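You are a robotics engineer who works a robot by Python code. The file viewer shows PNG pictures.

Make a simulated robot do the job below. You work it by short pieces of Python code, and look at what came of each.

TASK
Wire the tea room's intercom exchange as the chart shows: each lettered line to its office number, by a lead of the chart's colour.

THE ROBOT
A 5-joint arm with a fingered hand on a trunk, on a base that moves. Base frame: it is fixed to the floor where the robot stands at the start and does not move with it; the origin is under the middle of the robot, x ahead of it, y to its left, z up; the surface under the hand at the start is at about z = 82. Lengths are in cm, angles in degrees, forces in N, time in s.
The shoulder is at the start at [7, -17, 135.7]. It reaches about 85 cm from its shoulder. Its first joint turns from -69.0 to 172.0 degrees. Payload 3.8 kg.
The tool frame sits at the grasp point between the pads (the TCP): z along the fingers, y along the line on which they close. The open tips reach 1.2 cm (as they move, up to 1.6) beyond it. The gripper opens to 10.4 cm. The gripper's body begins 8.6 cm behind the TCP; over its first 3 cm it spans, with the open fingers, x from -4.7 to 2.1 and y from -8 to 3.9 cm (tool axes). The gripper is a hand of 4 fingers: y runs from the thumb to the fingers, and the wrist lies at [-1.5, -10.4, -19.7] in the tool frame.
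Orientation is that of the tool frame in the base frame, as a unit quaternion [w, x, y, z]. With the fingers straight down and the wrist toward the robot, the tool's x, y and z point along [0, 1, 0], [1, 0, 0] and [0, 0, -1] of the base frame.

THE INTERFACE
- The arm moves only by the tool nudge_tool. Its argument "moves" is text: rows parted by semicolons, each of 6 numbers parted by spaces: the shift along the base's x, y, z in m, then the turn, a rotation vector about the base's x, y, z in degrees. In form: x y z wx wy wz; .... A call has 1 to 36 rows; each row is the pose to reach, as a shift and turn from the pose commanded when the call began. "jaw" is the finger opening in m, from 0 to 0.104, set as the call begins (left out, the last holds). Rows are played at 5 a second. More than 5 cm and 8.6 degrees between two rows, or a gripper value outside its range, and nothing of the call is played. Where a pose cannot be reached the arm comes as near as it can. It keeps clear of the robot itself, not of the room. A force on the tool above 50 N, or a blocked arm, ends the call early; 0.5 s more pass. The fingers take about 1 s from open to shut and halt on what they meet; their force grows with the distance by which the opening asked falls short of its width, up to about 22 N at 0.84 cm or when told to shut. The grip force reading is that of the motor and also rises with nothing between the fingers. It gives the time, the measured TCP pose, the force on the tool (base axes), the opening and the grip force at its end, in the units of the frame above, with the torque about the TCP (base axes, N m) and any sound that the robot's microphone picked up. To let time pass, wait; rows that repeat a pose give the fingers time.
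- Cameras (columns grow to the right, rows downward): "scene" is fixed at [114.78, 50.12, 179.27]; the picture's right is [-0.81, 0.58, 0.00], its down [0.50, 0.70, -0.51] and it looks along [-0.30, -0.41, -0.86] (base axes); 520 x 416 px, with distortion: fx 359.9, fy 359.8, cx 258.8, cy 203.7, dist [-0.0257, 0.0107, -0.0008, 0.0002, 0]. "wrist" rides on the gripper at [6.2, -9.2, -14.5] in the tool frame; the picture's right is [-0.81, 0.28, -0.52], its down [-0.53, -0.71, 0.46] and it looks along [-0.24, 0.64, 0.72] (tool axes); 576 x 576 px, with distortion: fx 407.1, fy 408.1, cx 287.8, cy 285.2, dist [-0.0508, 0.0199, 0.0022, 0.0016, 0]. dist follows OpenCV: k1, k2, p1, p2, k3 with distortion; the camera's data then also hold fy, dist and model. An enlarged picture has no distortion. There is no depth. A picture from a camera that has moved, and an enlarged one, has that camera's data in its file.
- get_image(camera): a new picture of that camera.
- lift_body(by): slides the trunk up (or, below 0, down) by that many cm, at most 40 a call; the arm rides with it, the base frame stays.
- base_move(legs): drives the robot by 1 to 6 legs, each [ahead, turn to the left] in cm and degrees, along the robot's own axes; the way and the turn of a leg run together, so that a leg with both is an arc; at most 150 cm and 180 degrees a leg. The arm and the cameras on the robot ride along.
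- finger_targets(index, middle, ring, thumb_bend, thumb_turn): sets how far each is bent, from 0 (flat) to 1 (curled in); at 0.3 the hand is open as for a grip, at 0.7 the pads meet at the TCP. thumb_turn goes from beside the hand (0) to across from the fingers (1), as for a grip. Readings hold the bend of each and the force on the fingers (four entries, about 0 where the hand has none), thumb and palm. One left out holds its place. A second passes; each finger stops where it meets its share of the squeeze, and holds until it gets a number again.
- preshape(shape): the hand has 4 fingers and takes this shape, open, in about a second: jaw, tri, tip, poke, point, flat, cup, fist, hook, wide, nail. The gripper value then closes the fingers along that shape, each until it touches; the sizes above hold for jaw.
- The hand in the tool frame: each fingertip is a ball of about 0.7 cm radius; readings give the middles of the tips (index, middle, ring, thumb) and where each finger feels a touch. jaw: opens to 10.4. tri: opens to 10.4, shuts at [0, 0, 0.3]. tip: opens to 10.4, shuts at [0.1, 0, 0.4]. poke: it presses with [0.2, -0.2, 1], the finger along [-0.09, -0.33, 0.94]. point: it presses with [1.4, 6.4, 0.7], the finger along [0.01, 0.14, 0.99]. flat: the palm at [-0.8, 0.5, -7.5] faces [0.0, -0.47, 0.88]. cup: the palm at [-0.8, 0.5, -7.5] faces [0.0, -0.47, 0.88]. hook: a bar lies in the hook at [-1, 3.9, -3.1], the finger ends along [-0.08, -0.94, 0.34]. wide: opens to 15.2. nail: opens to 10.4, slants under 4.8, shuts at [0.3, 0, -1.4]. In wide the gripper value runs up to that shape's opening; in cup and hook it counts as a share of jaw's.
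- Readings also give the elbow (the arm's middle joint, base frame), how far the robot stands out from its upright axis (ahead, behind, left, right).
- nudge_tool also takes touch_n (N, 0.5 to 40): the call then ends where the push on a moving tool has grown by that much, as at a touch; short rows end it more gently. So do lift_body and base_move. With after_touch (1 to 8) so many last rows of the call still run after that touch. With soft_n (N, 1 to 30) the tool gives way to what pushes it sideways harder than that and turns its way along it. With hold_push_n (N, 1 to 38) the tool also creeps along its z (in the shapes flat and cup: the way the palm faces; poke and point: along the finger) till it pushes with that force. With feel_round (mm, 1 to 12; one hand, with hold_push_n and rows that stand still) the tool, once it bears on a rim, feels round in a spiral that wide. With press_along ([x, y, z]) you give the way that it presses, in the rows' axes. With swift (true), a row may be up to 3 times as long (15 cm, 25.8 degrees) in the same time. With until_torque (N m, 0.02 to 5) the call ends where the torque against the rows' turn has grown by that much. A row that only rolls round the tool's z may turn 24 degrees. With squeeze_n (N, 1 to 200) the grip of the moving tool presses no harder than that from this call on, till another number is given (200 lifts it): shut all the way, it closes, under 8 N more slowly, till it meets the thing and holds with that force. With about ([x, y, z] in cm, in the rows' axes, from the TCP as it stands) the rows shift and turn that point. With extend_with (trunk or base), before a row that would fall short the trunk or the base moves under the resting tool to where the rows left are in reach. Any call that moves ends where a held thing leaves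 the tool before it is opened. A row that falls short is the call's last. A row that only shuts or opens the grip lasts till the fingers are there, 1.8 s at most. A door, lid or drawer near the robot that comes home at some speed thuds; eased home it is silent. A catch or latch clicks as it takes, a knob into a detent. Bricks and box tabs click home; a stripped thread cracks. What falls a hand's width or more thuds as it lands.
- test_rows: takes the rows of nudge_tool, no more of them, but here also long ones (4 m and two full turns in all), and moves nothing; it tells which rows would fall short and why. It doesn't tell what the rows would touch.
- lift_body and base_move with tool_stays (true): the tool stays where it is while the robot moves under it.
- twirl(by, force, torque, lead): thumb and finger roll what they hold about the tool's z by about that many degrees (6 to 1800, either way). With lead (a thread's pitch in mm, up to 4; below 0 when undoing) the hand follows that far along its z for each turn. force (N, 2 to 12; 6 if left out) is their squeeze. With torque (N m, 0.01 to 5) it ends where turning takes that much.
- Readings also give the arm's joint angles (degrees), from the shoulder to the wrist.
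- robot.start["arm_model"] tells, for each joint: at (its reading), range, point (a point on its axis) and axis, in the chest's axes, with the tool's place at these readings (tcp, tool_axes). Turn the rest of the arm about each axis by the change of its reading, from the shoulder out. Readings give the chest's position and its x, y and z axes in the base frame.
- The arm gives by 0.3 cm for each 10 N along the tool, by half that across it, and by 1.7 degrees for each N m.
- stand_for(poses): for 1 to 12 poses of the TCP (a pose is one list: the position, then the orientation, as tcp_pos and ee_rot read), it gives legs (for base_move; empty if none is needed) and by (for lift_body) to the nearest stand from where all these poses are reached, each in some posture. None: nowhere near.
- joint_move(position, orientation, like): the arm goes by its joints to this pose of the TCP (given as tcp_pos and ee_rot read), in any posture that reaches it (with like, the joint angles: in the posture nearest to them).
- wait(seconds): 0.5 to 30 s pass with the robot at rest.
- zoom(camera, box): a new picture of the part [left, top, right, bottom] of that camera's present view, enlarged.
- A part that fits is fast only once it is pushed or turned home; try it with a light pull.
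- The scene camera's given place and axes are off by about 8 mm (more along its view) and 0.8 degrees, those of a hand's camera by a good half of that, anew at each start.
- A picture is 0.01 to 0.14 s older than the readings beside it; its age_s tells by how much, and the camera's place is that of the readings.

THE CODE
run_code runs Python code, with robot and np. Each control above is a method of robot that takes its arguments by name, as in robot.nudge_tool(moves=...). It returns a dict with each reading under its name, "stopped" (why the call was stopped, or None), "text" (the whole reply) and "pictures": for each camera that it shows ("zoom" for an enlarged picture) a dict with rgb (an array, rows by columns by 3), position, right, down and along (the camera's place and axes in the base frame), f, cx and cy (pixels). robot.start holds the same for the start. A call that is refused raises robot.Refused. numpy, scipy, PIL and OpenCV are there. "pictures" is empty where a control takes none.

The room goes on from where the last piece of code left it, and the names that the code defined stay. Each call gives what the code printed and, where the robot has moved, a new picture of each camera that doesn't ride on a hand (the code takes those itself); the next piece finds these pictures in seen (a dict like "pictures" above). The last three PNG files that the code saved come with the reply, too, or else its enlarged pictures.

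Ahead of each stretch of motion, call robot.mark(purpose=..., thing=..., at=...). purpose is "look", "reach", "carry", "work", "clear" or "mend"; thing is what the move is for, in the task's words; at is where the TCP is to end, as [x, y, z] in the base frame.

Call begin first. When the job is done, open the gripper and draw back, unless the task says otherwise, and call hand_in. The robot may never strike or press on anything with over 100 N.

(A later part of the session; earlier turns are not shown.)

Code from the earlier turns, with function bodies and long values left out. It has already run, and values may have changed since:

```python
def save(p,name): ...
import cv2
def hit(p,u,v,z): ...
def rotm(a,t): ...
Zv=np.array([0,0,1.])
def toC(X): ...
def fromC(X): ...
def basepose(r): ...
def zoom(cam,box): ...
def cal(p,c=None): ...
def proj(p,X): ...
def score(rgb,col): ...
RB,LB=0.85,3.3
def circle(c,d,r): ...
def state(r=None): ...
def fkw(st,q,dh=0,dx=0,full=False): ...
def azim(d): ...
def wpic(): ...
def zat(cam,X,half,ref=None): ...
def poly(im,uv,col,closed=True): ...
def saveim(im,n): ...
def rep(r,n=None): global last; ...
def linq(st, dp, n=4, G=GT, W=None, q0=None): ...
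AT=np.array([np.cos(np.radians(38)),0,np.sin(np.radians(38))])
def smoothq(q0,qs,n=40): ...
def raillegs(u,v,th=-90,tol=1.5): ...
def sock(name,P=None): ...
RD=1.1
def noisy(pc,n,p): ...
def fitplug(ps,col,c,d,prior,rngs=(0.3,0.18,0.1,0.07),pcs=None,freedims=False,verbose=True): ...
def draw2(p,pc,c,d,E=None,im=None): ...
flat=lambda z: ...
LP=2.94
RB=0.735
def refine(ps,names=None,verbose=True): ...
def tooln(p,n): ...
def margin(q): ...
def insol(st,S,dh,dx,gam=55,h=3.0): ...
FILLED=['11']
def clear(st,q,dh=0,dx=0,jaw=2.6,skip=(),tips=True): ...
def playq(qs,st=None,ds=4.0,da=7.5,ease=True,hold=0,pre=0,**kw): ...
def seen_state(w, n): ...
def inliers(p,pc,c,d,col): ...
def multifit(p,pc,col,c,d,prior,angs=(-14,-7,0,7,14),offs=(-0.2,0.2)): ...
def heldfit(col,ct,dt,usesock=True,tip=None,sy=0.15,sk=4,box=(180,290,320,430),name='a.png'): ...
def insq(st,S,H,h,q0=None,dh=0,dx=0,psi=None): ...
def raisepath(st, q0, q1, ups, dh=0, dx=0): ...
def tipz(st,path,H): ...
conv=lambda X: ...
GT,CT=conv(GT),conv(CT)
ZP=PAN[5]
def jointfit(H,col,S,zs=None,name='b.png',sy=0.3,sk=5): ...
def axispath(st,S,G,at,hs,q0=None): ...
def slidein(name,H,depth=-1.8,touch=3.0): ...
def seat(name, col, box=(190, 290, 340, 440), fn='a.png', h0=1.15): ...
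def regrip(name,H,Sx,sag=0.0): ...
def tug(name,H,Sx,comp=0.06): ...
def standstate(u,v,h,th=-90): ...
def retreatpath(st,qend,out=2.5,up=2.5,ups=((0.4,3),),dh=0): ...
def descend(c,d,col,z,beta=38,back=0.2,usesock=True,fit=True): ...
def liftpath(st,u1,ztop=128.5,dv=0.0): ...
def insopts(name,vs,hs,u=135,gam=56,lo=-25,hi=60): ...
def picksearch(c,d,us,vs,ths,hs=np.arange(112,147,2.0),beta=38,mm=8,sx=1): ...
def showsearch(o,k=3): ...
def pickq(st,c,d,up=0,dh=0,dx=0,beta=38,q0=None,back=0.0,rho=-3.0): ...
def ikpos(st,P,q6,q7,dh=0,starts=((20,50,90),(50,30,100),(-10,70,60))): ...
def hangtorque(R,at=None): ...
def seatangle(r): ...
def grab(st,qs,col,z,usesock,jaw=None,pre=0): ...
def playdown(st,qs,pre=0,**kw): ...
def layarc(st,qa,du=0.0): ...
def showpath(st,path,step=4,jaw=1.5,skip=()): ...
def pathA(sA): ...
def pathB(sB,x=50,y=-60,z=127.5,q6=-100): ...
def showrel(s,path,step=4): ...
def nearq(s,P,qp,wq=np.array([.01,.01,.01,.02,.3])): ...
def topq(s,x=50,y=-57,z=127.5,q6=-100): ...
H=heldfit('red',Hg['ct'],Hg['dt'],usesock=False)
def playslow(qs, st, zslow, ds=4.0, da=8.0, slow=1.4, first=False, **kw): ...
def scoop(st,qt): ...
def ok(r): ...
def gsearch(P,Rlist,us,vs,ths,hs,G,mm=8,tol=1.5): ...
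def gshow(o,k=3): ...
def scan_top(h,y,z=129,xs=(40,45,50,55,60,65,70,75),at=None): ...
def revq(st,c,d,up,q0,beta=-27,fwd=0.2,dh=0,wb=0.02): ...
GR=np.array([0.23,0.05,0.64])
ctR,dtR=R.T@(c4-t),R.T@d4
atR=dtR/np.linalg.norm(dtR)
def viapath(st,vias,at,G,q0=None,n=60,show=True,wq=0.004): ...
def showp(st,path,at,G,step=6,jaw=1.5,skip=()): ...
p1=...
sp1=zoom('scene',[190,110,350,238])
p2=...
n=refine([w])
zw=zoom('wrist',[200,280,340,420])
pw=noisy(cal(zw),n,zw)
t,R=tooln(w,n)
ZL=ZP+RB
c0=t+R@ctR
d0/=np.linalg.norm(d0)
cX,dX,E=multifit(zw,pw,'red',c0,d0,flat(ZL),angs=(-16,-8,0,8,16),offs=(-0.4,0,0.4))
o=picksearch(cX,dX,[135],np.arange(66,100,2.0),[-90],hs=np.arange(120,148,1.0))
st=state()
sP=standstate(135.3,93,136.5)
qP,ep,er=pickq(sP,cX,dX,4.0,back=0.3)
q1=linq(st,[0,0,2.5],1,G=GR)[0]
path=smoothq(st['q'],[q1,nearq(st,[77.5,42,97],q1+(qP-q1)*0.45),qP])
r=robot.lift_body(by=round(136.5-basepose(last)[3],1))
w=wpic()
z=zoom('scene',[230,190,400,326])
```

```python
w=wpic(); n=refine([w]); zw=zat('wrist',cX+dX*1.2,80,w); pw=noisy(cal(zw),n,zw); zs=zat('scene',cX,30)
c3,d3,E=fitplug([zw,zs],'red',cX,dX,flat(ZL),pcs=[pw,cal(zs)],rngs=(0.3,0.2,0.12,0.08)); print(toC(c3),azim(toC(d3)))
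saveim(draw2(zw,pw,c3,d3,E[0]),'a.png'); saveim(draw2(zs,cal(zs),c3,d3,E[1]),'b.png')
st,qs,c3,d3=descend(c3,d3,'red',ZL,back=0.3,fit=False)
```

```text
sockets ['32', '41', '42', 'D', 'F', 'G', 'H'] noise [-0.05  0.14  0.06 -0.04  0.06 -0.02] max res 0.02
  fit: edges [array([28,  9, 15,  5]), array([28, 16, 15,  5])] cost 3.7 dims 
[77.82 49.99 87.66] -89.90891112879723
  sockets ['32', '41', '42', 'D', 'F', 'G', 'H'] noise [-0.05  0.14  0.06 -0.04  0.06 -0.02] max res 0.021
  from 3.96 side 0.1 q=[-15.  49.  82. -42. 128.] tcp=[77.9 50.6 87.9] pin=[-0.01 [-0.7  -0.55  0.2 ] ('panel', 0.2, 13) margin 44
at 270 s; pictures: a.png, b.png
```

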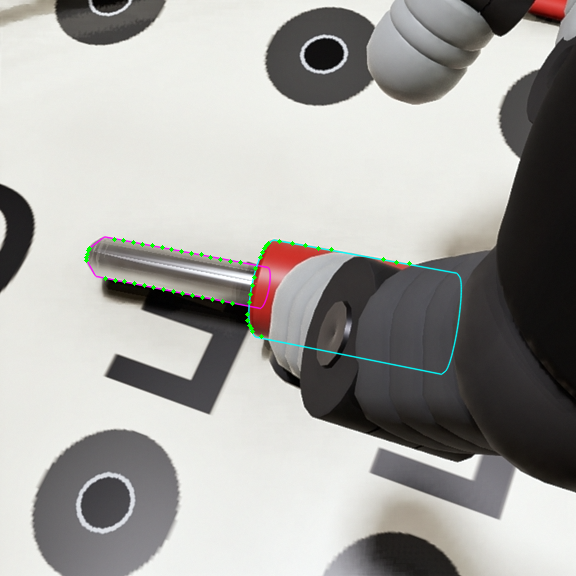

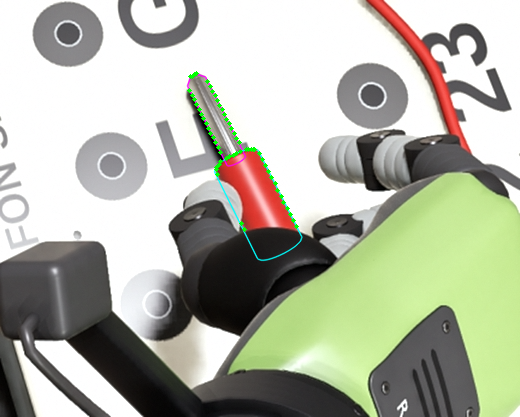

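```python
ct,dt=grab(st,qs,'red',ZL,True,jaw=0.026)
```

```text
[17] t=274.0 stop=stopped in row 16: the force on the tool changed by as much as was asked; the commanded pose now lies on the row's line, as far along as the tool got tcpC=[77.76 50.39 88.31] F=[-0.2, 0.0, 0.9] M=[0.0, 0.0, 0.01] w=2.63 g=0.0 q=[-15.3  49.4  82.8 -42.6 128.7] base=[135.7  93.2 -90.4 136.9]
   ['finger forces: [0.8, 0.0, 0.0, 0.0, 0.0, 0.0]', 'touch: [[-0.52, 2.09, 1.12], -, -, -]', "stopped in row 16: the force on the tool changed by as much as was asked; the commanded pose now lies on the row's line, as far along as the tool got"]
[[-0.06, 1.98, 0.43], [-0.92, -0.43, -4.67], [-2.54, -0.67, -5.45], [0.0, -2.09, 0.34]]
  grip point over the axis -0.12 rho -2.2
[5] t=275.5 stop=None tcpC=[77.76 50.42 88.09] F=[-0.3, 1.0, 0.6] M=[0.01, -0.02, 0.01] w=1.25 g=3.6 q=[-15.2  49.1  82.6 -42.6 128.4] base=[135.7  93.2 -90.4 136.9]
   ['mean force: [-0.12, 0.06, 1.03]', 'finger forces: [3.6, 0.0, 0.0, 0.1, 3.3, 0.1]', 'touch: [[-0.02, 0.58, 0.51], -, -, [0.05, -0.87, 0.33]]']
   miss [-0.02 -0.22 -0.21] [ 0.09 -0.11 -0.07]
[[0.18, 1.1, 0.4], [-0.92, -0.33, -5.18], [-2.54, -0.66, -6.05], [0.04, -1.57, 0.35]] contacts outward [ 0.21 -0.02]
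  sockets ['23', '41', '42', 'F', 'G', 'H'] noise [-0.09  0.17 -0.04 -0.07  0.05  0.01] max res 0.007
  scores [92, 92, 90, 39, 34, 34, 31, 27, 27, 13]
  fit: edges [array([28, 18, 15,  5])] cost 1.7 dims 
  in hand [ 0.15 -0.24  0.86] [ 0.78 -0.07  0.62] angle 38.1 height -0.02 0.002
  depth -0.17
at 275 s; pictures: scene, b.png
```

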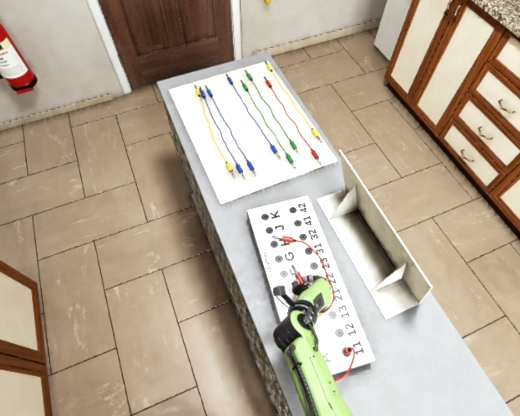

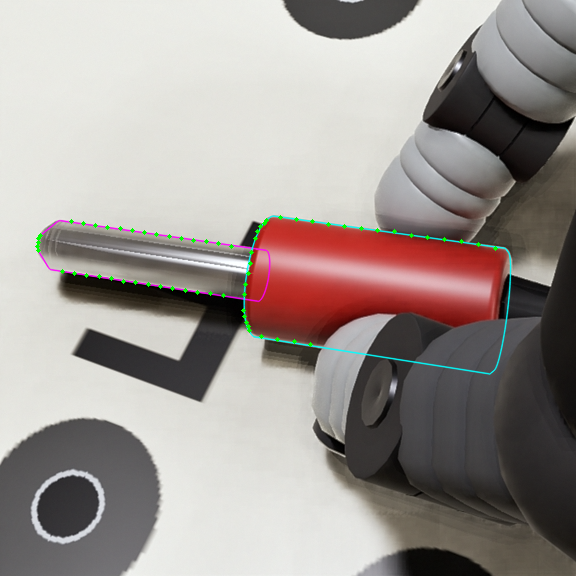

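```python
def mkH(ct,dt,col):
    dt=dt/np.linalg.norm(dt); return dict(ct=ct,dt=dt,Gt=ct+dt*(LB/2+LP),col=col)
def numstand(name,Hg,hs=(138,140,142,144),dvs=(6,8,10,12),u=135.3,show=True):
    S=sock(name); sv=toC(S)[1]; gam=90-np.degrees(np.arctan2(Hg['dt'][2],Hg['dt'][0])); out=[]
    for h in hs:
        for dv in dvs:
            s=standstate(u,sv+dv,h); o=[x for x in insol(s,S,0,0,gam,4.4) if -25<=x[0]<=60]
            if not o: continue
            qq=[insq(s,S,Hg,hh,psi=o[0][0]) for hh in (2.2,-1.8)]
            m=min(margin(x[0]) for x in qq); cl=clear(s,qq[1][0],jaw=1.5,skip=(name,),tips=False)
            out.append((h,round(sv+dv,1),o[0][0],round(m),round(max(x[2] for x in qq),1),cl))
    if show:
        for x in out: print('  ',x)
    return out
Hg=mkH(ct,dt,'red'); numstand('12',Hg)
```

```text
(138, np.float64(71.8), np.float64(34.0), 2, np.float64(1.1), ('C', 2.1, 10))
   (138, np.float64(73.8), np.float64(32.0), 3, np.float64(0.0), ('C', 2.1, 10))
   (138, np.float64(75.8), np.float64(32.0), 10, np.float64(0.0), ('C', 2.2, 10))
   (138, np.float64(77.8), np.float64(30.0), 14, np.float64(0.0), ('C', 2.4, 10))
   (140, np.float64(71.8), np.float64(26.0), 10, np.float64(0.0), ('C', 2.2, 10))
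   (140, np.float64(73.8), np.float64(26.0), 15, np.float64(0.0), ('C', 2.4, 10))
   (140, np.float64(75.8), np.float64(24.0), 15, np.float64(0.0), ('C', 2.6, 10))
   (140, np.float64(77.8), np.float64(20.0), 12, np.float64(0.0), ('panel', 3.0, 7))
   (142, np.float64(71.8), np.float64(20.0), 19, np.float64(0.0), ('C', 2.6, 10))
   (142, np.float64(73.8), np.float64(18.0), 17, np.float64(0.0), ('C', 2.9, 10))
   (142, np.float64(75.8), np.float64(14.0), 15, np.float64(0.0), ('panel', 3.0, 7))
   (142, np.float64(77.8), np.float64(10.0), 12, np.float64(0.0), ('panel', 3.0, 7))
   (144, np.float64(71.8), np.float64(14.0), 20, np.float64(0.0), ('panel', 3.0, 7))
   (144, np.float64(73.8), np.float64(10.0), 18, np.float64(0.0), ('panel', 3.0, 7))
   (144, np.float64(75.8), np.float64(6.0), 15, np.float64(0.0), ('panel', 3.0, 7))
   (144, np.float64(77.8), np.float64(-2.0), 12, np.float64(1.2), ('panel', 3.0, 7))
at 275 s; pictures: none, as the robot has not moved
```

```python
S=sock('12')
robot.mark(purpose='carry',thing='red lead, plug for office 12',at=list(np.round(S+Zv*7,1)))
r=robot.lift_body(by=round(142-basepose(last)[3],1)); rep(r); ok(r)
r=robot.base_move(legs=raillegs(135.3,74)); rep(r); ok(r)
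st=state(); qa,ep,ea=insq(st,S,Hg,2.0,psi=18); path=raisepath(st,st['q'],qa,[(0.3,2.5),(0.7,2.5)])
showp(st,path,Hg['dt'],GT,5); print(tipz(st,path,Hg))
assert tipz(st,path,Hg).min()>1.5
r=playq(path,st,squeeze_n=20); ok(r); print(r['fingertips'])
H=heldfit('red',Hg['ct'],Hg['dt']); H['col']='red'; print('tip - socket',toC(H['tip']-S),toC(H['d']))
save(wpic(),'b.png')
```

```text
[None] t=276.7 stop=None tcpC=[77.8  50.6  93.17] F=[0.4, -0.3, 0.0] M=[0.0, -0.03, 0.0] w=1.12 g=3.7 q=[-15.2  49.3  82.8 -42.7 128.6] base=[135.7  93.1 -90.4 141.8]
   ['finger forces: [3.3, 0.0, 0.0, 0.0, 3.3, 0.0]', 'touch: [[-0.02, 0.54, 0.36], -, -, [0.01, -0.92, 0.43]]']
[None] t=278.9 stop=None tcpC=[77.76 31.13 93.24] F=[-0.7, 0.5, -0.1] M=[0.01, 0.0, -0.01] w=1.06 g=3.0 q=[-15.2  49.3  82.8 -42.7 128.6] base=[135.6  73.9 -90.4 141.8]
   ['finger forces: [3.1, 0.0, 0.1, 0.0, 3.0, 0.0]', 'touch: [[0.11, 0.58, 0.37], -, -, [-0.02, -0.92, 0.44]]']
    [-20.  52.  87. -49. 123.] [76.9 34.4 92.5] az-84 el-10 T9.0 ('panel', 4.7, 6) m 46
    [-24.  55.  90. -55. 117.] [76.3 38.2 92.2] az-82 el-20 T9.3 ('panel', 4.3, 6) m 42
    [-28.  56.  93. -61. 110.] [75.8 42.4 91.7] az-82 el-31 T9.5 ('panel', 3.6, 6) m 38
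    [-31.  57.  95. -68. 104.] [75.5 47.  91.4] az-82 el-43 T9.6 ('panel', 3.3, 6) m 35
    [-35.  57.  97. -75.  97.] [75.1 51.7 91.6] az-82 el-54 T9.5 ('panel', 3.5, 6) m 31
    [-37.  57.  98. -82.  89.] [74.5 56.2 92.4] az-85 el-66 T9.2 ('panel', 4.2, 6) m 29
    [-39.  56.  97. -89.  82.] [74.3 60.9 93. ] az-88 el-78 T8.8 ('panel', 4.9, 6) m 26
    [-40.  55.  96. -95.  73.] [74.7 65.8 93.7] az128 el-90 T-0.0 ('11', 3.3, 6) m 20
[5.1 4.2 3.2 2.1 1.3 0.9 0.9 1.2 1.5 2. ]
Traceback (most recent call last):
  File "code140", line 7, in <module>
    assert tipz(st,path,Hg).min()>1.5
           ^^^^^^^^^^^^^^^^^^^^^^^^^^
AssertionError
at 279 s; pictures: scene
```

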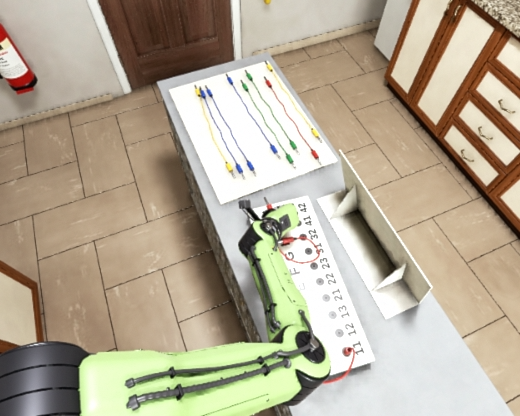

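```python
path=raisepath(st,st['q'],qa,[(0.25,5.5),(0.55,7.5),(0.8,5)]); print(tipz(st,path,Hg))
assert tipz(st,path,Hg).min()>1.5
r=playq(path,st,squeeze_n=20); ok(r); print(r['fingertips'])
H=heldfit('red',Hg['ct'],Hg['dt']); H['col']='red'; print('tip - socket',toC(H['tip']-S),toC(H['d']))
save(wpic(),'b.png')
```

```text
[6.5 6.7 6.3 5.8 5.4 5.5 5.3 4.5 3.6 2. ]
[15] t=282.7 stop=None tcpC=[75.19 65.   94.02] F=[0.3, -0.1, 0.7] M=[-0.02, 0.01, 0.0] w=0.92 g=8.9 q=[-39.7  54.7  96.3 -95.7  73.4] base=[135.6  73.7 -90.4 141.7]
   ['finger forces: [8.4, 0.0, 0.0, 0.1, 8.5, 0.0]', 'touch: [[-0.07, 0.51, 0.46], -, -, [-0.01, -0.94, 0.38]]']
   miss [ 0.07 -0.14 -0.  ] [ 0.1  -0.05  0.07]
[[0.1, 1.0, 0.42], [-0.89, -0.21, -5.85], [-2.48, -0.46, -6.43], [0.19, -1.43, 0.32]]
  sockets ['12', '21', '22'] noise [-0.08 -0.04  0.01  0.01  0.01  0.03] max res 0.008
  scores [94, 93, 93, 93, 93, 32, 32, 32, 27, 26]
  fit: edges [array([28, 17, 15,  5])] cost 1.1 dims 
  in hand [ 0.12 -0.19  1.03] [ 0.8  -0.01  0.6 ] angle 37.0
tip - socket [-0.26 -0.37  1.81] [-0.04 -0.03 -1.  ]
at 283 s; pictures: scene, a.png, b.png
```

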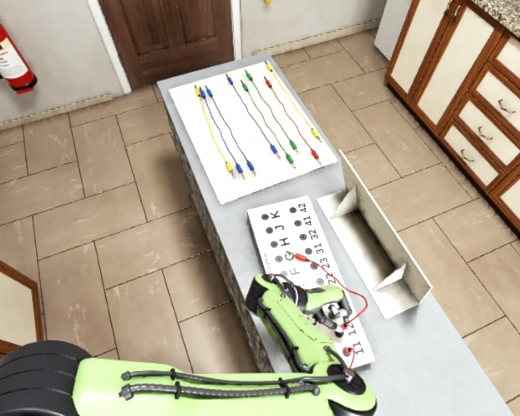

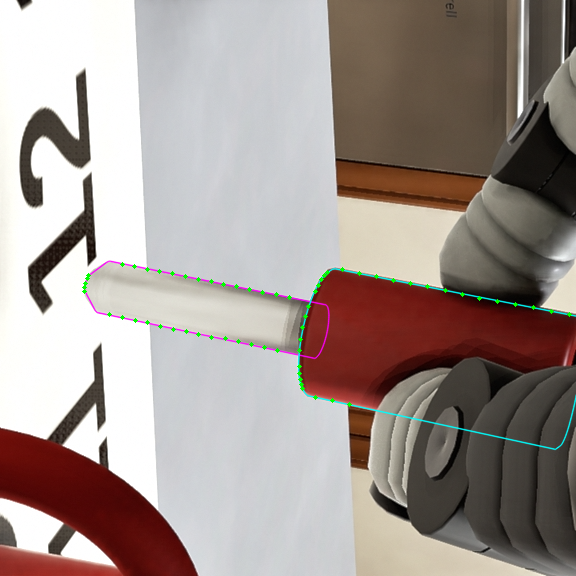

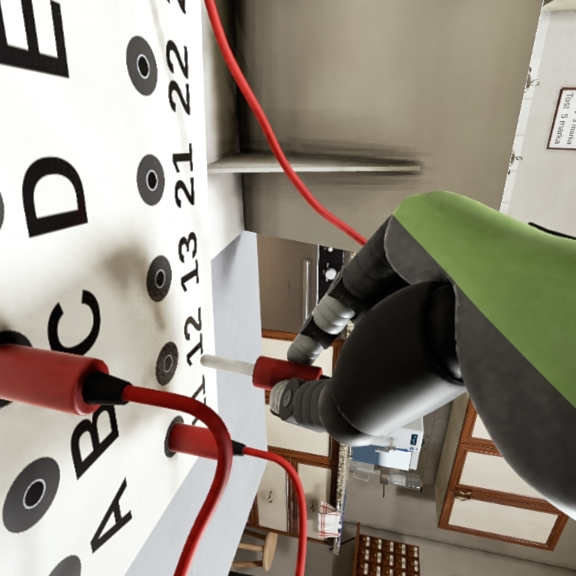

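```python
H2=jointfit(H,'red',S); H2['col']='red'; print('tip - socket',toC(H2['tip']-S),toC(H2['d']),H2['ct'],H2['dt'])
zs=zat('scene',S+Zv*3,22); im=draw2(zs,cal(zs),H2['c'],H2['d']); poly(im,proj(cal(zs),circle(S,Zv,RD)),(0,255,0)); saveim(im,'a.png')
```

```text
-0.35 93 18 [-0.21 -0.41  1.84] [-0.05 -0.03 -1.  ] [ 0.16 -0.26  0.92]
    0 93 52 [-0.23 -0.39  1.82] [-0.04 -0.03 -1.  ] [ 0.13 -0.22  1.  ]
    0.35 91 8 [-0.46 -0.2   1.69] [-0.02 -0.05 -1.  ] [ 0.02 -0.    1.37]
tip - socket [-0.23 -0.39  1.82] [-0.04 -0.03 -1.  ] [ 0.13 -0.22  1.  ] [ 0.8  -0.01  0.6 ]
at 283 s; pictures: b.png, a.png
```

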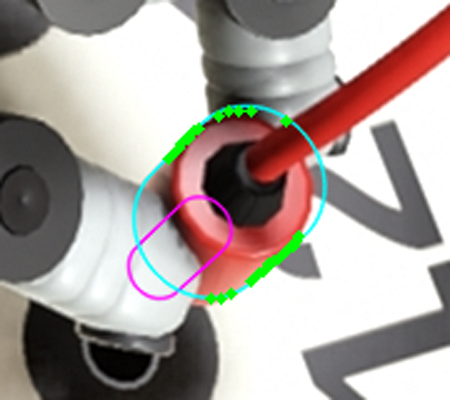

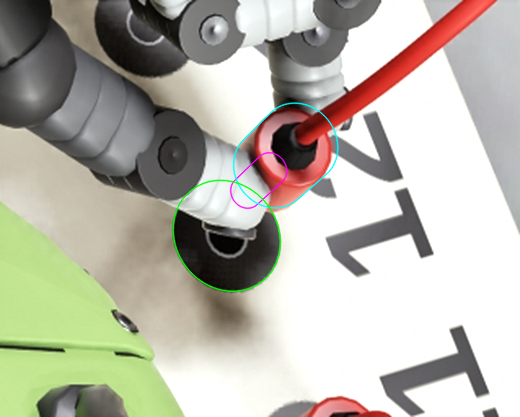

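```python
def shiftH(H,o):
    v=H['c']-H['pw']['position']; v/=np.linalg.norm(v); t,R=tooln(H['w'],H['n']); H2=dict(H); c=H['c']+o*v
    H2.update(c=c,ct=R.T@(c-t),tip=c+H['d']*(LB/2+LP)); H2['Gt']=H2['ct']+H2['dt']*(LB/2+LP); return H2
H2=shiftH(H2,-0.11); print(toC(H2['tip']-S))
robot.mark(purpose='work',thing='red plug into office 12',at=list(np.round(S+Zv*3.5,1)))
Sx=slidein('12',H2,depth=-1.7,touch=6.0)
```

```text
[-0.15 -0.46  1.84]
  path [-38.  53.  94. -94.  69.] [-28.  48.  83. -95.  67.] err 0.0 margin 20
[13] t=285.9 stop=None tcpC=[75.1  65.14 90.31] F=[-0.1, -6.1, -1.4] M=[-0.03, 0.03, 0.03] w=0.79 g=15.5 q=[-28.   47.9  82.6 -95.3  67.3] base=[135.5  73.7 -90.4 141.7]
   ['finger forces: [14.0, 0.0, 0.1, 0.0, 13.6, 0.0]', 'touch: [[0.2, 0.32, 0.53], -, -, [-0.23, -0.71, 0.36]]']
[[0.34, 0.56, 0.25], [-0.89, -0.21, -5.85], [-2.48, -0.46, -6.43], [0.08, -1.12, 0.18]]
  sockets ['21', '22'] noise [-0.07 -0.14  0.03 -0.01  0.    0.  ] max res 0.003
  gap 1.5 pinch - socket [-0.16 -0.61  3.08]
at 286 s; pictures: scene, a.png
```

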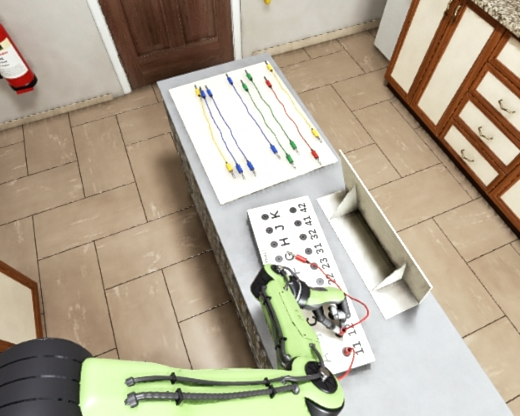

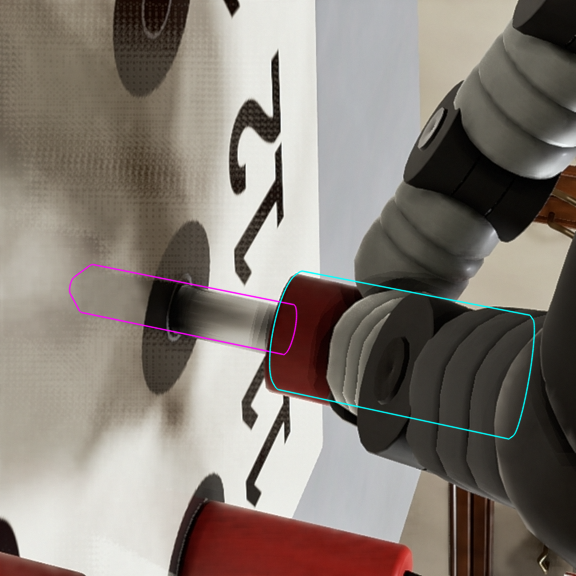

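```python
Sx=regrip('12',H2,Sx)
```

```text
path [-35.  51.  89. -94.  69.] [-39.  53.  94. -93.  71.] err 0.0 margin 21
[5] t=289.4 stop=None tcpC=[74.99 65.94 92.58] F=[0.1, 0.1, 0.1] M=[0.0, -0.05, 0.0] w=2.1 g=0.0 q=[-39.1  53.1  93.7 -93.   70.1] base=[135.5  73.8 -90.4 141.7]
   ['finger forces: [0.0, 0.0, 0.0, 0.1, 0.0, 0.0]']
   miss [-0.31  0.58 -0.07] [ 0.37 -0.36 -0.09]
  sockets ['21', 'B'] noise [-0.04 -0.11  0.01 -0.02  0.03 -0.02] max res 0.002
  gap 1.46 pinch - socket [-0.1   0.47  5.32]
at 289 s; pictures: scene, a.png
```

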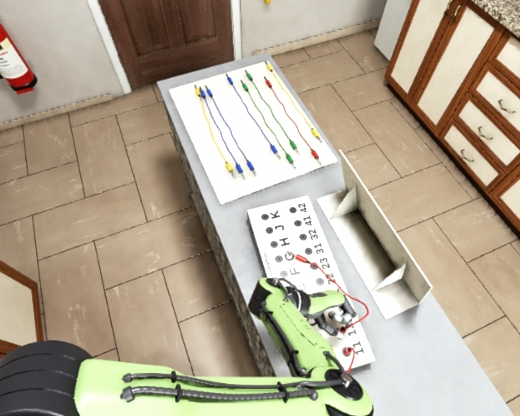

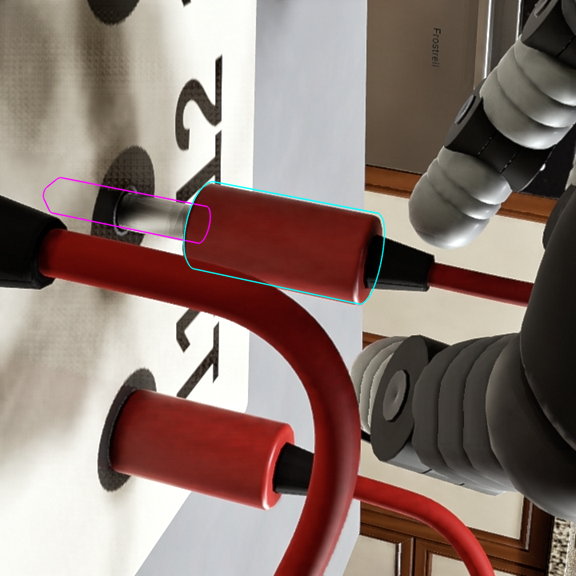

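```python
def press(name,H,Sx,low=2.9,touch=19):
    st=seen_state(Sx['w'],Sx['n']); S=sock(name); p,R=fkw(st,st['q']); at=R.T@(-Zv); h0=(p+R@CT-S)[2]
    q0=axispath(st,S,CT,at,[h0]); r=playq(q0,st,ds=2,da=8,ease=False,hold=1,jaw=0.0,squeeze_n=8); print(r['fingertips'])
    assert min(r['finger forces'][0],r['finger forces'][4])>1.5
    st=dict(st); st['q']=q0[0]
    qs=axispath(st,S,CT,at,np.linspace(h0,low,5)[1:]); r=playq(qs,st,ds=0.25,da=3,ease=False,touch_n=touch); print(r['fingertips'])
    S2=seat(name,H['col'],box=(170,280,350,460)); S2['snap']='snap' in r['text']; S2['F']=r['contact_force'][2]; return S2
Sx=press('12',H2,Sx,low=2.85,touch=20)
```

```text
path [-38.  53.  93. -94.  69.] [-38.  53.  93. -94.  69.] err 0.0 margin 21
[2] t=290.2 stop=None tcpC=[75.22 65.53 92.55] F=[0.2, 0.2, 0.2] M=[0.02, -0.02, 0.0] w=0.64 g=0.0 q=[-37.8  52.7  93.4 -93.8  69.3] base=[135.5  73.8 -90.4 141.7]
   ['finger forces: [0.2, 0.0, 0.0, 0.0, 0.1, 0.0]']
   miss [-0.08  0.18  0.01] [ 0.01 -0.06  0.2 ]
[[0.04, 1.1, 0.36], [-0.9, -0.39, -4.77], [-2.51, -0.71, -5.5], [-0.03, -0.88, 0.32]]
Traceback (most recent call last):
  File "code145", line 8, in <module>
    Sx=press('12',H2,Sx,low=2.85,touch=20)
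  File "code145", line 4, in press
    assert min(r['finger forces'][0],r['finger forces'][4])>1.5
           ^^^^^^^^^^^^^^^^^^^^^^^^^^^^^^^^^^^^^^^^^^^^^^^^^^^^
AssertionError
at 290 s; pictures: scene
```

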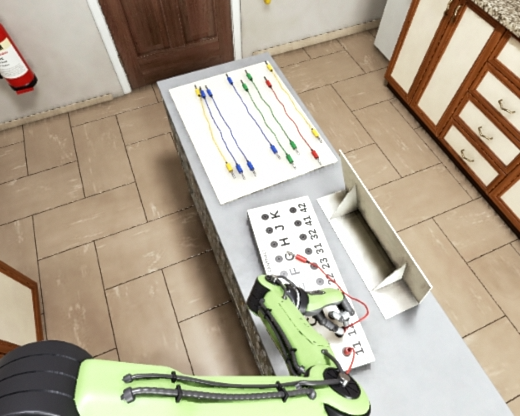

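```python
r=robot.wait(seconds=0.5); rep(r); print(r['fingertips']); Sx=seat('12','red',box=(150,270,350,470))
```

```text
[None] t=290.7 stop=None tcpC=[75.21 65.49 92.55] F=[0.2, -1.0, 2.0] M=[0.01, 0.0, -0.01] w=0.01 g=8.0 q=[-37.8  52.8  93.4 -93.8  69.2] base=[135.5  73.8 -90.4 141.7]
   ['mean force: [0.1, -0.61, 0.99]', 'finger forces: [4.8, 0.0, 0.0, 0.1, 4.4, 0.0]', 'touch: [[0.11, 0.35, 0.61], -, -, [-0.13, -0.21, 0.59]]']
[[0.06, 0.97, 0.44], [-0.95, -0.35, -4.75], [-2.49, -0.7, -5.58], [-0.02, -0.69, 0.34]]
  sockets ['21', '22', 'B'] noise [ 0.01 -0.09 -0.03 -0.02  0.02 -0.  ] max res 0.004
  gap 1.5 pinch - socket [ 0.01 -0.08  5.38]
at 291 s; pictures: scene, a.png
```

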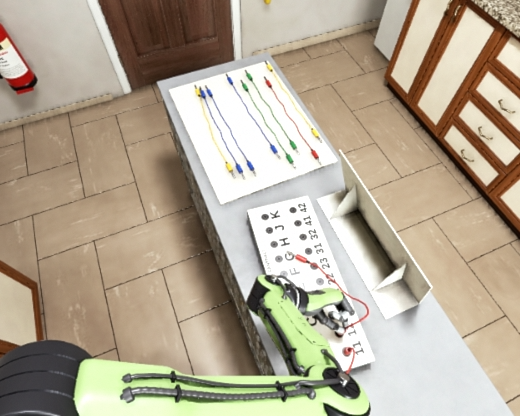

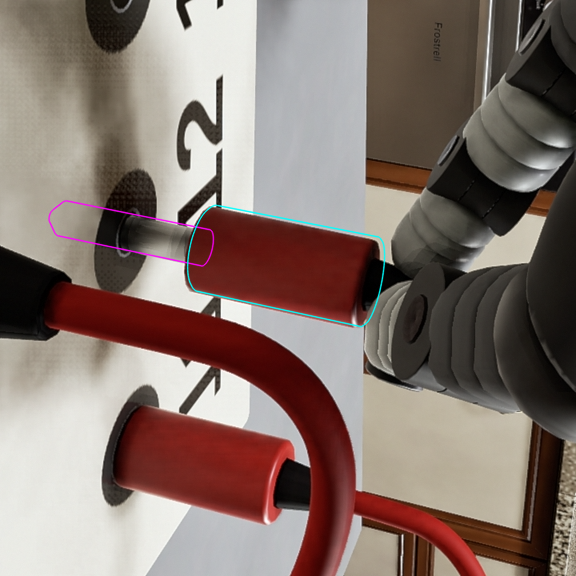

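```python
def pressdown(name,H,Sx,low=2.85,touch=20,sq=12):
    st=seen_state(Sx['w'],Sx['n']); S=sock(name); p,R=fkw(st,st['q']); at=R.T@(-Zv); h0=(p+R@CT-S)[2]
    qs=axispath(st,S,CT,at,np.linspace(h0,low,5)[1:]); r=playq(qs,st,ds=0.25,da=3,ease=False,touch_n=touch,jaw=0.0,squeeze_n=sq); print(r['fingertips'])
    S2=seat(name,H['col'],box=(170,280,350,460)); S2['snap']='snap' in r['text']; S2['F']=r['contact_force'][2]; return S2
def press(name,H,Sx,low=2.85,touch=20):
    st=seen_state(Sx['w'],Sx['n']); S=sock(name); p,R=fkw(st,st['q']); at=R.T@(-Zv); h0=(p+R@CT-S)[2]
    q0=axispath(st,S,CT,at,[h0]); r=playq(q0,st,ds=2,da=8,ease=False,hold=4,jaw=0.0,squeeze_n=8); print(r['fingertips'])
    assert min(r['finger forces'][0],r['finger forces'][4])>1.5
    w=wpic(); return pressdown(name,H,dict(w=w,n=refine([w])),low,touch)
Sx=pressdown('12',H2,Sx)
```

```text
path [-35.  51.  91. -94.  69.] [-28.  48.  82. -95.  67.] err 0.0 margin 20
[11] t=293.3 stop=None tcpC=[75.24 65.16 90.66] F=[0.0, -6.0, 14.3] M=[0.08, 0.08, -0.03] w=0.01 g=4.8 q=[-27.8  47.9  82.5 -96.2  67.1] base=[135.7  73.5 -90.4 141.8]
   ['finger forces: [12.8, 0.0, 0.1, 0.0, 7.0, 0.1]', 'touch: [[0.2, 0.58, 0.58], -, -, [-0.33, -0.23, 0.47]]', 'heard: snap']
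   miss [ 0.01 -0.17  0.59] [ 0.34  0.47 -0.18]
[[0.07, 0.8, 0.41], [-0.77, -0.46, -5.33], [-2.49, -0.65, -6.18], [-0.26, -0.76, 0.22]]
  sockets ['21'] noise [-0.02 -0.06 -0.04  0.   -0.    0.  ] max res 0.001
  gap 0.14 pinch - socket [-0.05 -0.2   3.38]
at 293 s; pictures: scene, a.png
```

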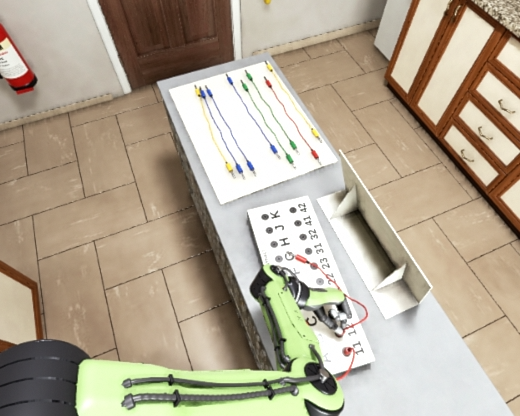

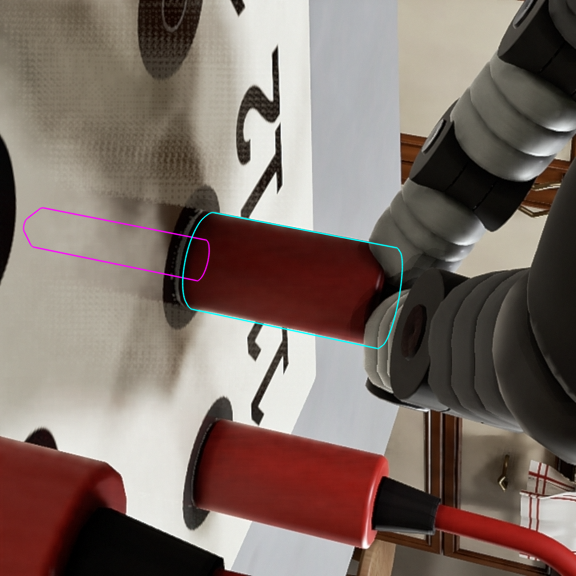

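```python
St=tug('12',H2,Sx,comp=0.045)
w=wpic(); zz=zat('wrist',(S+sock('11'))/2+Zv*0.5,50,w); save(zz,'a.png')
```

```text
path [-30.  49.  86. -96.  68.] [-33.  50.  88. -95.  68.] err 0.0 margin 19
[5] t=294.3 stop=None tcpC=[75.34 65.36 91.25] F=[0.7, -4.5, 0.1] M=[-0.03, -0.03, 0.0] w=0.01 g=5.4 q=[-33.1  50.   88.3 -94.3  68.6] base=[135.5  73.6 -90.4 141.8]
   ['mean force: [0.2, -4.63, 0.27]', 'finger forces: [5.5, 0.0, 0.1, 0.1, 4.2, 0.0]', 'touch: [[0.05, 0.42, 0.61], -, -, [-0.02, -0.19, 0.52]]']
   miss [ 0.12  0.17 -0.73] [-1.   -0.35  0.17]
  sockets ['21', 'B'] noise [-0.09 -0.13 -0.04 -0.    0.   -0.  ] max res 0.002
  gap 0.14 pinch - socket [ 0.02 -0.11  3.95]
at 294 s; pictures: scene, b.png, a.png
```

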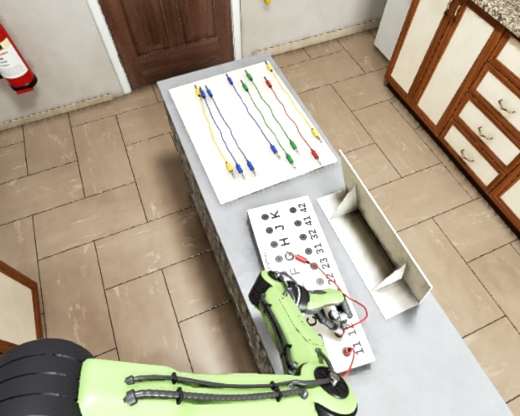

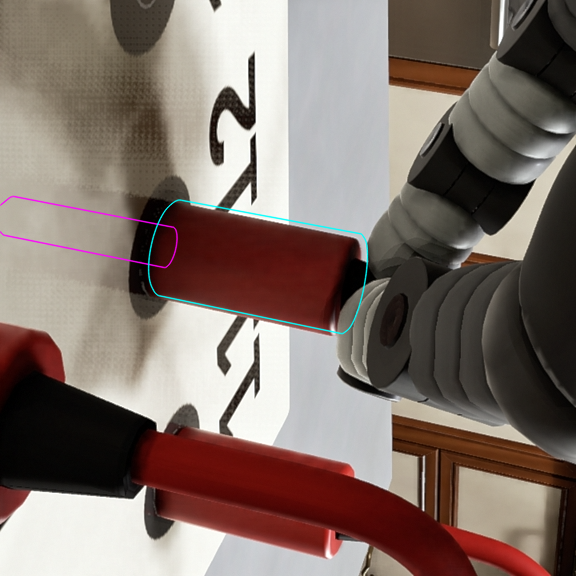

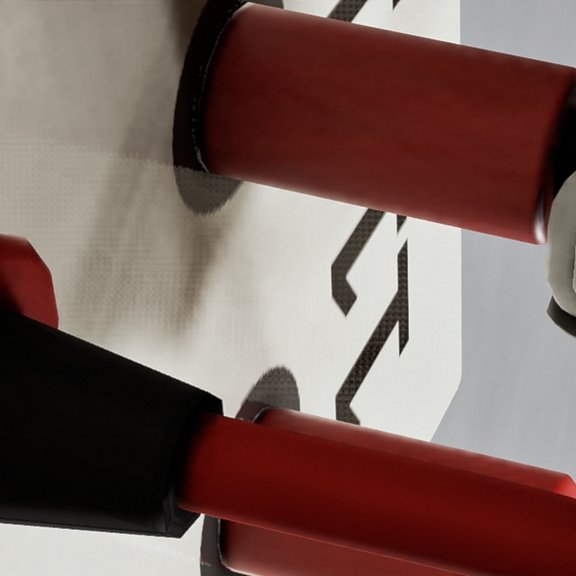

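```python
FILLED.append('12')
st=state(); p,R=fkw(st,st['q']); r=playq(axispath(st,p+R@CT,CT,R.T@(-Zv),[0.5]),st,ds=0.5,da=3,ease=False,hold=2,squeeze_n=16)
St=seat('12','red',box=(170,280,350,460),fn='b.png')
zs=zoom('scene',[272,234,332,282]); save(zs,'a.png')
def findplug(p,col,z,near=None,rad=6):
    # lying plug of a colour in picture p: thick part of the colour mask gives the centre, then both ways round are tried
    pc=cal(p); m=score(cv2.GaussianBlur(p['rgb'],(0,0),1),col); m=(m>0.45*np.percentile(m,99.5)).astype(np.uint8)
    D=cv2.distanceTransform(m,cv2.DIST_L2,5)
    if near is not None:
        uv=proj(pc,near)[0]; ppc=pc['f']/np.linalg.norm(near-pc['position']); yy,xx=np.mgrid[:m.shape[0],:m.shape[1]]; D=D*(np.hypot(xx-uv[0],yy-uv[1])<rad*ppc)
    n_,lab=cv2.connectedComponents((D>0.6*D.max()).astype(np.uint8)); k=lab[np.unravel_index(D.argmax(),D.shape)]; yy,xx=np.nonzero(lab==k)
    P=np.array([hit(pc,a,b,z) for a,b in zip(xx[::3],yy[::3])]); c=P.mean(0); d=np.linalg.svd(P-c)[2][0]; d[2]=0; d/=np.linalg.norm(d); res=[]
    for sg in (1,-1):
        for a in (-12,0,12):
            try: cc,dd,E=fitplug([p],col,c,rotm(Zv,np.radians(a))@d*sg,flat(z),rngs=(0.35,0.2,0.12),verbose=False); res.append((inliers(p,pc,cc,dd,col),cc,dd,E))
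            except Exception as e: pass
    res.sort(key=lambda x:-x[0]); s_,c,d,E=res[0]; print('  found',toC(c).round(2),'az',round(azim(toC(d)),1),[round(x[0]) for x in res]); return c,d,E
cY,dY,E=findplug(zs,'red',ZL); saveim(draw2(zs,cal(zs),cY,dY,E[0]),'a.png')
def pickstands(c,d,vs,hs=np.arange(112,148,1.0),u=135.3,mm=12):
    o=picksearch(c,d,[u],vs,[-90],hs=hs,mm=mm)
    for v in sorted({x[2] for x in o}):
        oo=sorted([x for x in o if x[2]==v],key=lambda x:abs(x[5])); x=oo[0]; print(f"   v{v:.0f} h{x[3]:.0f} ({min(y[3] for y in oo):.0f}-{max(y[3] for y in oo):.0f}){'^' if x[4]<0 else ''} m{x[6]:.0f} q{x[7].round()}")
pickstands(cY,dY,np.arange(60,112,4.0))
```

```text
path [-35.  51.  90. -94.  69.] [-35.  51.  90. -94.  69.] err 0.0 margin 21
[4] t=295.2 stop=None tcpC=[75.17 65.36 91.73] F=[1.2, -4.8, -0.2] M=[-0.06, -0.02, -0.03] w=0.01 g=4.8 q=[-34.8  50.9  90.3 -94.2  68.9] base=[135.5  73.6 -90.4 141.8]
   ['mean force: [-0.22, -4.35, 0.17]', 'finger forces: [2.9, 0.1, 0.0, 0.0, 2.3, 0.0]', 'touch: [[0.3, 0.31, 0.8], -, -, [0.33, -0.11, 0.82]]']
   miss [-0.14  0.03 -0.07] [ 0.22 -0.03 -0.34]
  sockets ['21', '22', 'B'] noise [ 0.13  0.05 -0.01 -0.02  0.04 -0.02] max res 0.005
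  gap 0.14 pinch - socket [ 0.03 -0.1   4.47]
  found [75.35 45.08 87.67] az -54.0 [109, 106, 103, 77, 44, 44]
   v60 h147 (147-147) m27 q[-30.  45.  29.  46. 107.]
   v64 h146 (146-146) m34 q[-32.  48.  39.  37. 110.]
   v68 h145 (145-145) m34 q[-32.  50.  45.  31. 112.]
   v72 h143 (142-143) m34 q[-32.  53.  53.  24. 116.]
   v76 h140 (139-140) m32 q[-34.  58.  61.  17. 121.]
   v80 h136 (136-136) m30 q[-36.  65.  68.  10. 128.]
   v84 h132 (132-132) m29 q[-37.  72.  73.   6. 135.]
at 295 s; pictures: scene, b.png, a.png
```

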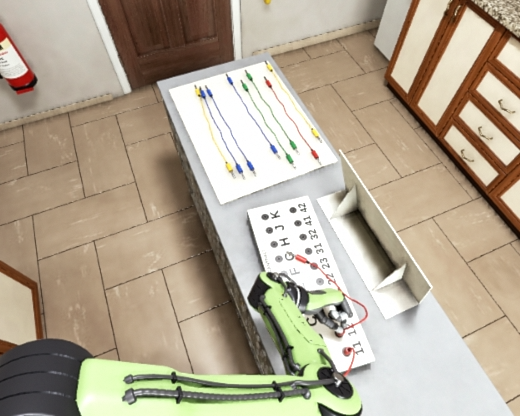

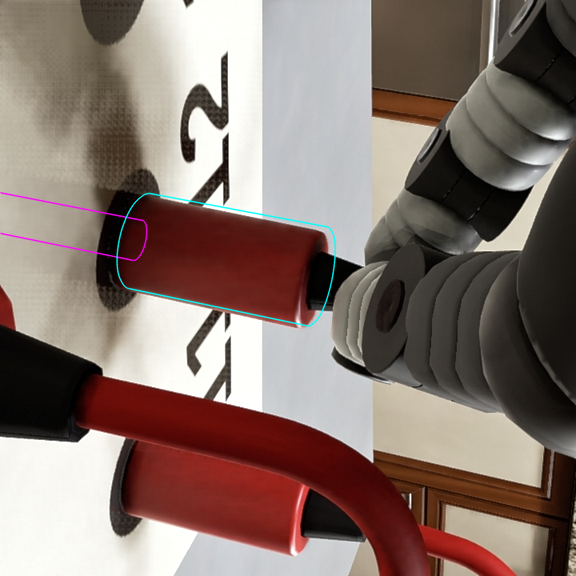

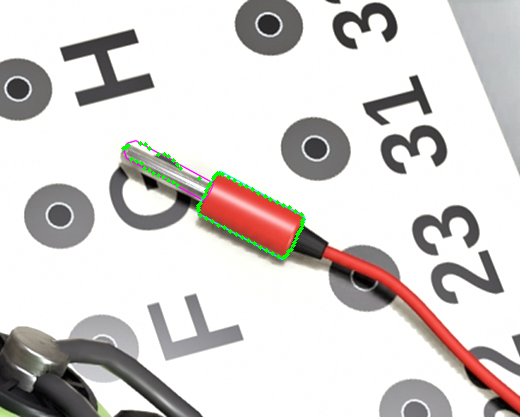

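```python
CT2=np.array([0.12,0.05,0.33])
st=state(); qP,ep,er=pickq(st,cY,dY,3.5,back=0.35); print(qP.round(),er.round(1))
path=retreatpath(st,qP,ups=((0.35,3.5),(0.7,3.5))); showp(st,path,AT,GT,4,jaw=2.6,skip=('12',))
robot.mark(purpose='reach',thing='red lead, plug for line D',at=list(np.round(cY+Zv*0.7,1)))
r=playq(path,st,pre=2,jaw=0.026)
w=wpic(); save(w,'b.png'); zs=zoom('scene',[252,214,372,310]); save(zs,'a.png')
```

```text
[-40.  63.  60.  23. 125.] [1.7 3.8 0.1]
    [-35.  55.  96. -97.  68.] [74.5 62.7 94.7] az-167 el-87 T-1.3 ('C', 5.9, 7) m 18
    [-39.  59.  95. -85.  75.] [71.8 60.  93.8] az-100 el-81 T7.3 ('panel', 5.7, 6) m 27
    [-43.  63.  93. -68.  83.] [70.8 56.7 91.8] az-74 el-71 T9.0 ('panel', 3.7, 6) m 23
    [-46.  65.  90. -54.  90.] [70.8 53.5 90.7] az-63 el-61 T9.5 ('panel', 2.6, 6) m 20
    [-47.  68.  87. -40.  96.] [70.7 50.8 90.3] az-55 el-53 T9.7 ('panel', 2.3, 6) m 19
    [-49.  71.  82. -26. 101.] [70.9 48.9 90.3] az-49 el-44 T9.8 ('panel', 2.3, 6) m 17
    [-49.  72.  78. -13. 107.] [71.4 47.7 90.4] az-45 el-35 T9.8 ('panel', 2.5, 6) m 17
    [-48.  71.  73.  -1. 113.] [72.4 46.9 90.5] az-45 el-25 T9.6 ('panel', 2.8, 6) m 18
    [-45.  68.  67.  12. 119.] [73.6 46.1 90.9] az-47 el-13 T9.2 ('panel', 3.1, 0) m 21
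    [-40.  63.  60.  23. 125.] [75.1 45.4 91.2] az-50 el0 T8.5 ('panel', 3.4, 0) m 26
[18] t=300.5 stop=None tcpC=[74.8  45.79 91.93] F=[0.3, -0.6, 0.7] M=[0.02, 0.02, -0.02] w=2.66 g=0.0 q=[-40.2  63.3  60.5  22.9 124.9] base=[135.4  73.8 -90.4 141.8]
   ['finger forces: [0.0, 0.0, 0.0, 0.1, 0.0, 0.0]']
   miss [-0.16  0.16 -0.  ] [ 0.45  0.13 -0.01]
at 300 s; pictures: scene, b.png, a.png
```

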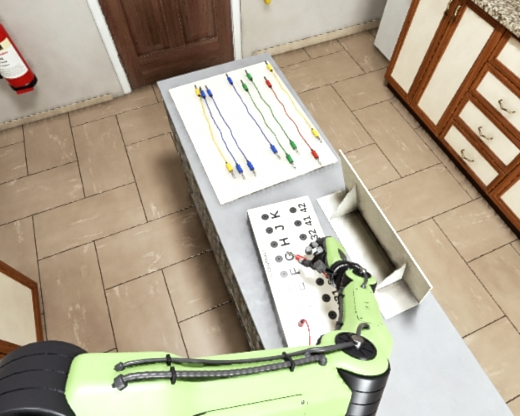

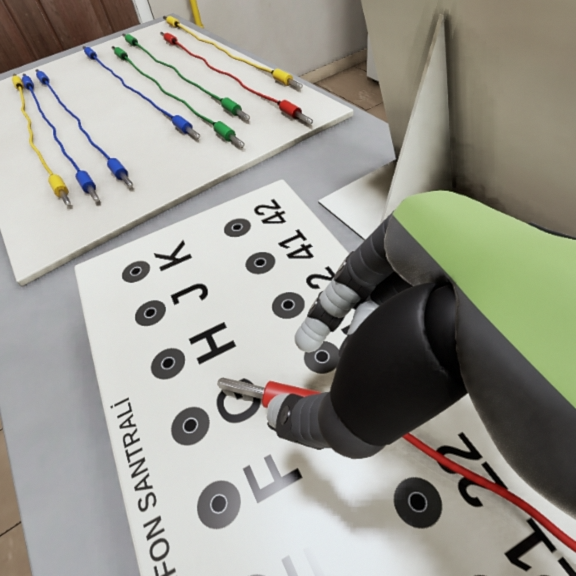

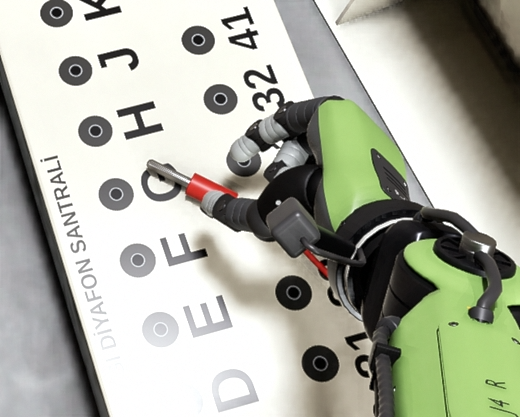

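```python
def locate(c,d,col,z,usesock=True,scene=True):
    w=wpic(); n=refine([w],verbose=False) if usesock else np.zeros(6); zw=zat('wrist',c+d*1.2,80,w); pw=noisy(cal(zw),n,zw)
    c3,d3,E=multifit(zw,pw,col,c,d,flat(z),angs=(-6,0,6),offs=(-0.3,0,0.3)); saveim(draw2(zw,pw,c3,d3,E[0]),'a.png')
    print('  moved by',toC(c3-c).round(2),round(azim(d3)-azim(d),1),'now',toC(c3).round(2),round(azim(toC(d3)),1)); return c3,d3
c3,d3=locate(cY,dY,'red',ZL)
assert np.linalg.norm(c3-cY)<0.5
st,qs,c3,d3=descend(c3,d3,'red',ZL,back=0.4,fit=False)
ct,dt=grab(st,qs,'red',ZL,True,jaw=0.026)
```

```text
scores [87, 87, 87, 87, 87, 50, 38, 32, 30]
  fit: edges [array([28, 15, 15,  5])] cost 1.9 dims 
  moved by [0.02 0.   0.  ] 2.8 now [75.36 45.08 87.67] -51.1
  sockets ['22', '32', '41', '42', 'F', 'G', 'H', 'J', 'K'] noise [-0.09  0.27 -0.03 -0.05  0.03 -0.07] max res 0.007
  from 3.5 side 0.05 q=[-32.  54.  56.  19. 117.] tcp=[75.  45.7 87.9] pin=[ 0.56 [-2.3  -4.67 -0.08] ('panel', 0.3, 13) margin 34
[16] t=304.1 stop=stopped in row 16: the force on the tool changed by as much as was asked; the commanded pose now lies on the row's line, as far along as the tool got tcpC=[74.71 45.53 88.14] F=[-0.2, -0.4, 1.9] M=[-0.04, 0.02, 0.01] w=2.43 g=0.2 q=[-32.2  54.8  55.7  19.8 116.9] base=[135.5  73.8 -90.4 141.8]
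   ['finger forces: [1.5, 0.1, 0.0, 0.0, 0.3, 0.1]', 'touch: [[-0.53, 1.93, 1.15], -, -, -]', "stopped in row 16: the force on the tool changed by as much as was asked; the commanded pose now lies on the row's line, as far along as the tool got"]
[[0.03, 1.88, 0.38], [-0.72, -0.4, -4.56], [-2.51, -0.74, -5.47], [0.04, -2.12, 0.29]]
  grip point over the axis -0.29 rho -0.8
[5] t=305.6 stop=None tcpC=[74.93 45.56 88.19] F=[-1.0, 0.5, 6.8] M=[-0.02, 0.01, 0.0] w=0.95 g=8.3 q=[-31.7  54.4  55.2  20.  116.3] base=[135.6  73.7 -90.4 141.8]
   ['mean force: [-1.75, 0.62, 7.63]', 'finger forces: [12.4, 0.0, 0.0, 0.0, 10.6, 0.1]', 'touch: [[-0.06, 0.8, 0.72], -, -, [-0.17, -0.98, 0.51]]']
   miss [ 0.18 -0.06  0.04] [-0.12  0.22  0.15]
[[0.15, 1.09, 0.47], [-0.72, -0.31, -5.17], [-2.55, -0.73, -6.04], [0.09, -1.42, 0.31]] contacts outward [0.33 0.32]
  sockets ['22', '32', '41', '42', 'F', 'G', 'H', 'J', 'K'] noise [ 0.09  0.08 -0.03 -0.08  0.02 -0.01] max res 0.005
  scores [94, 94, 93, 36, 34, 34, 32, 26, 25, 23]
  fit: edges [array([28, 18, 15,  5])] cost 1.8 dims 
  in hand [ 0.3  -0.15  0.91] [ 0.76 -0.08  0.64] angle 39.9 height -0.02 -0.032
  depth -0.25
at 306 s; pictures: scene, a.png, b.png
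```

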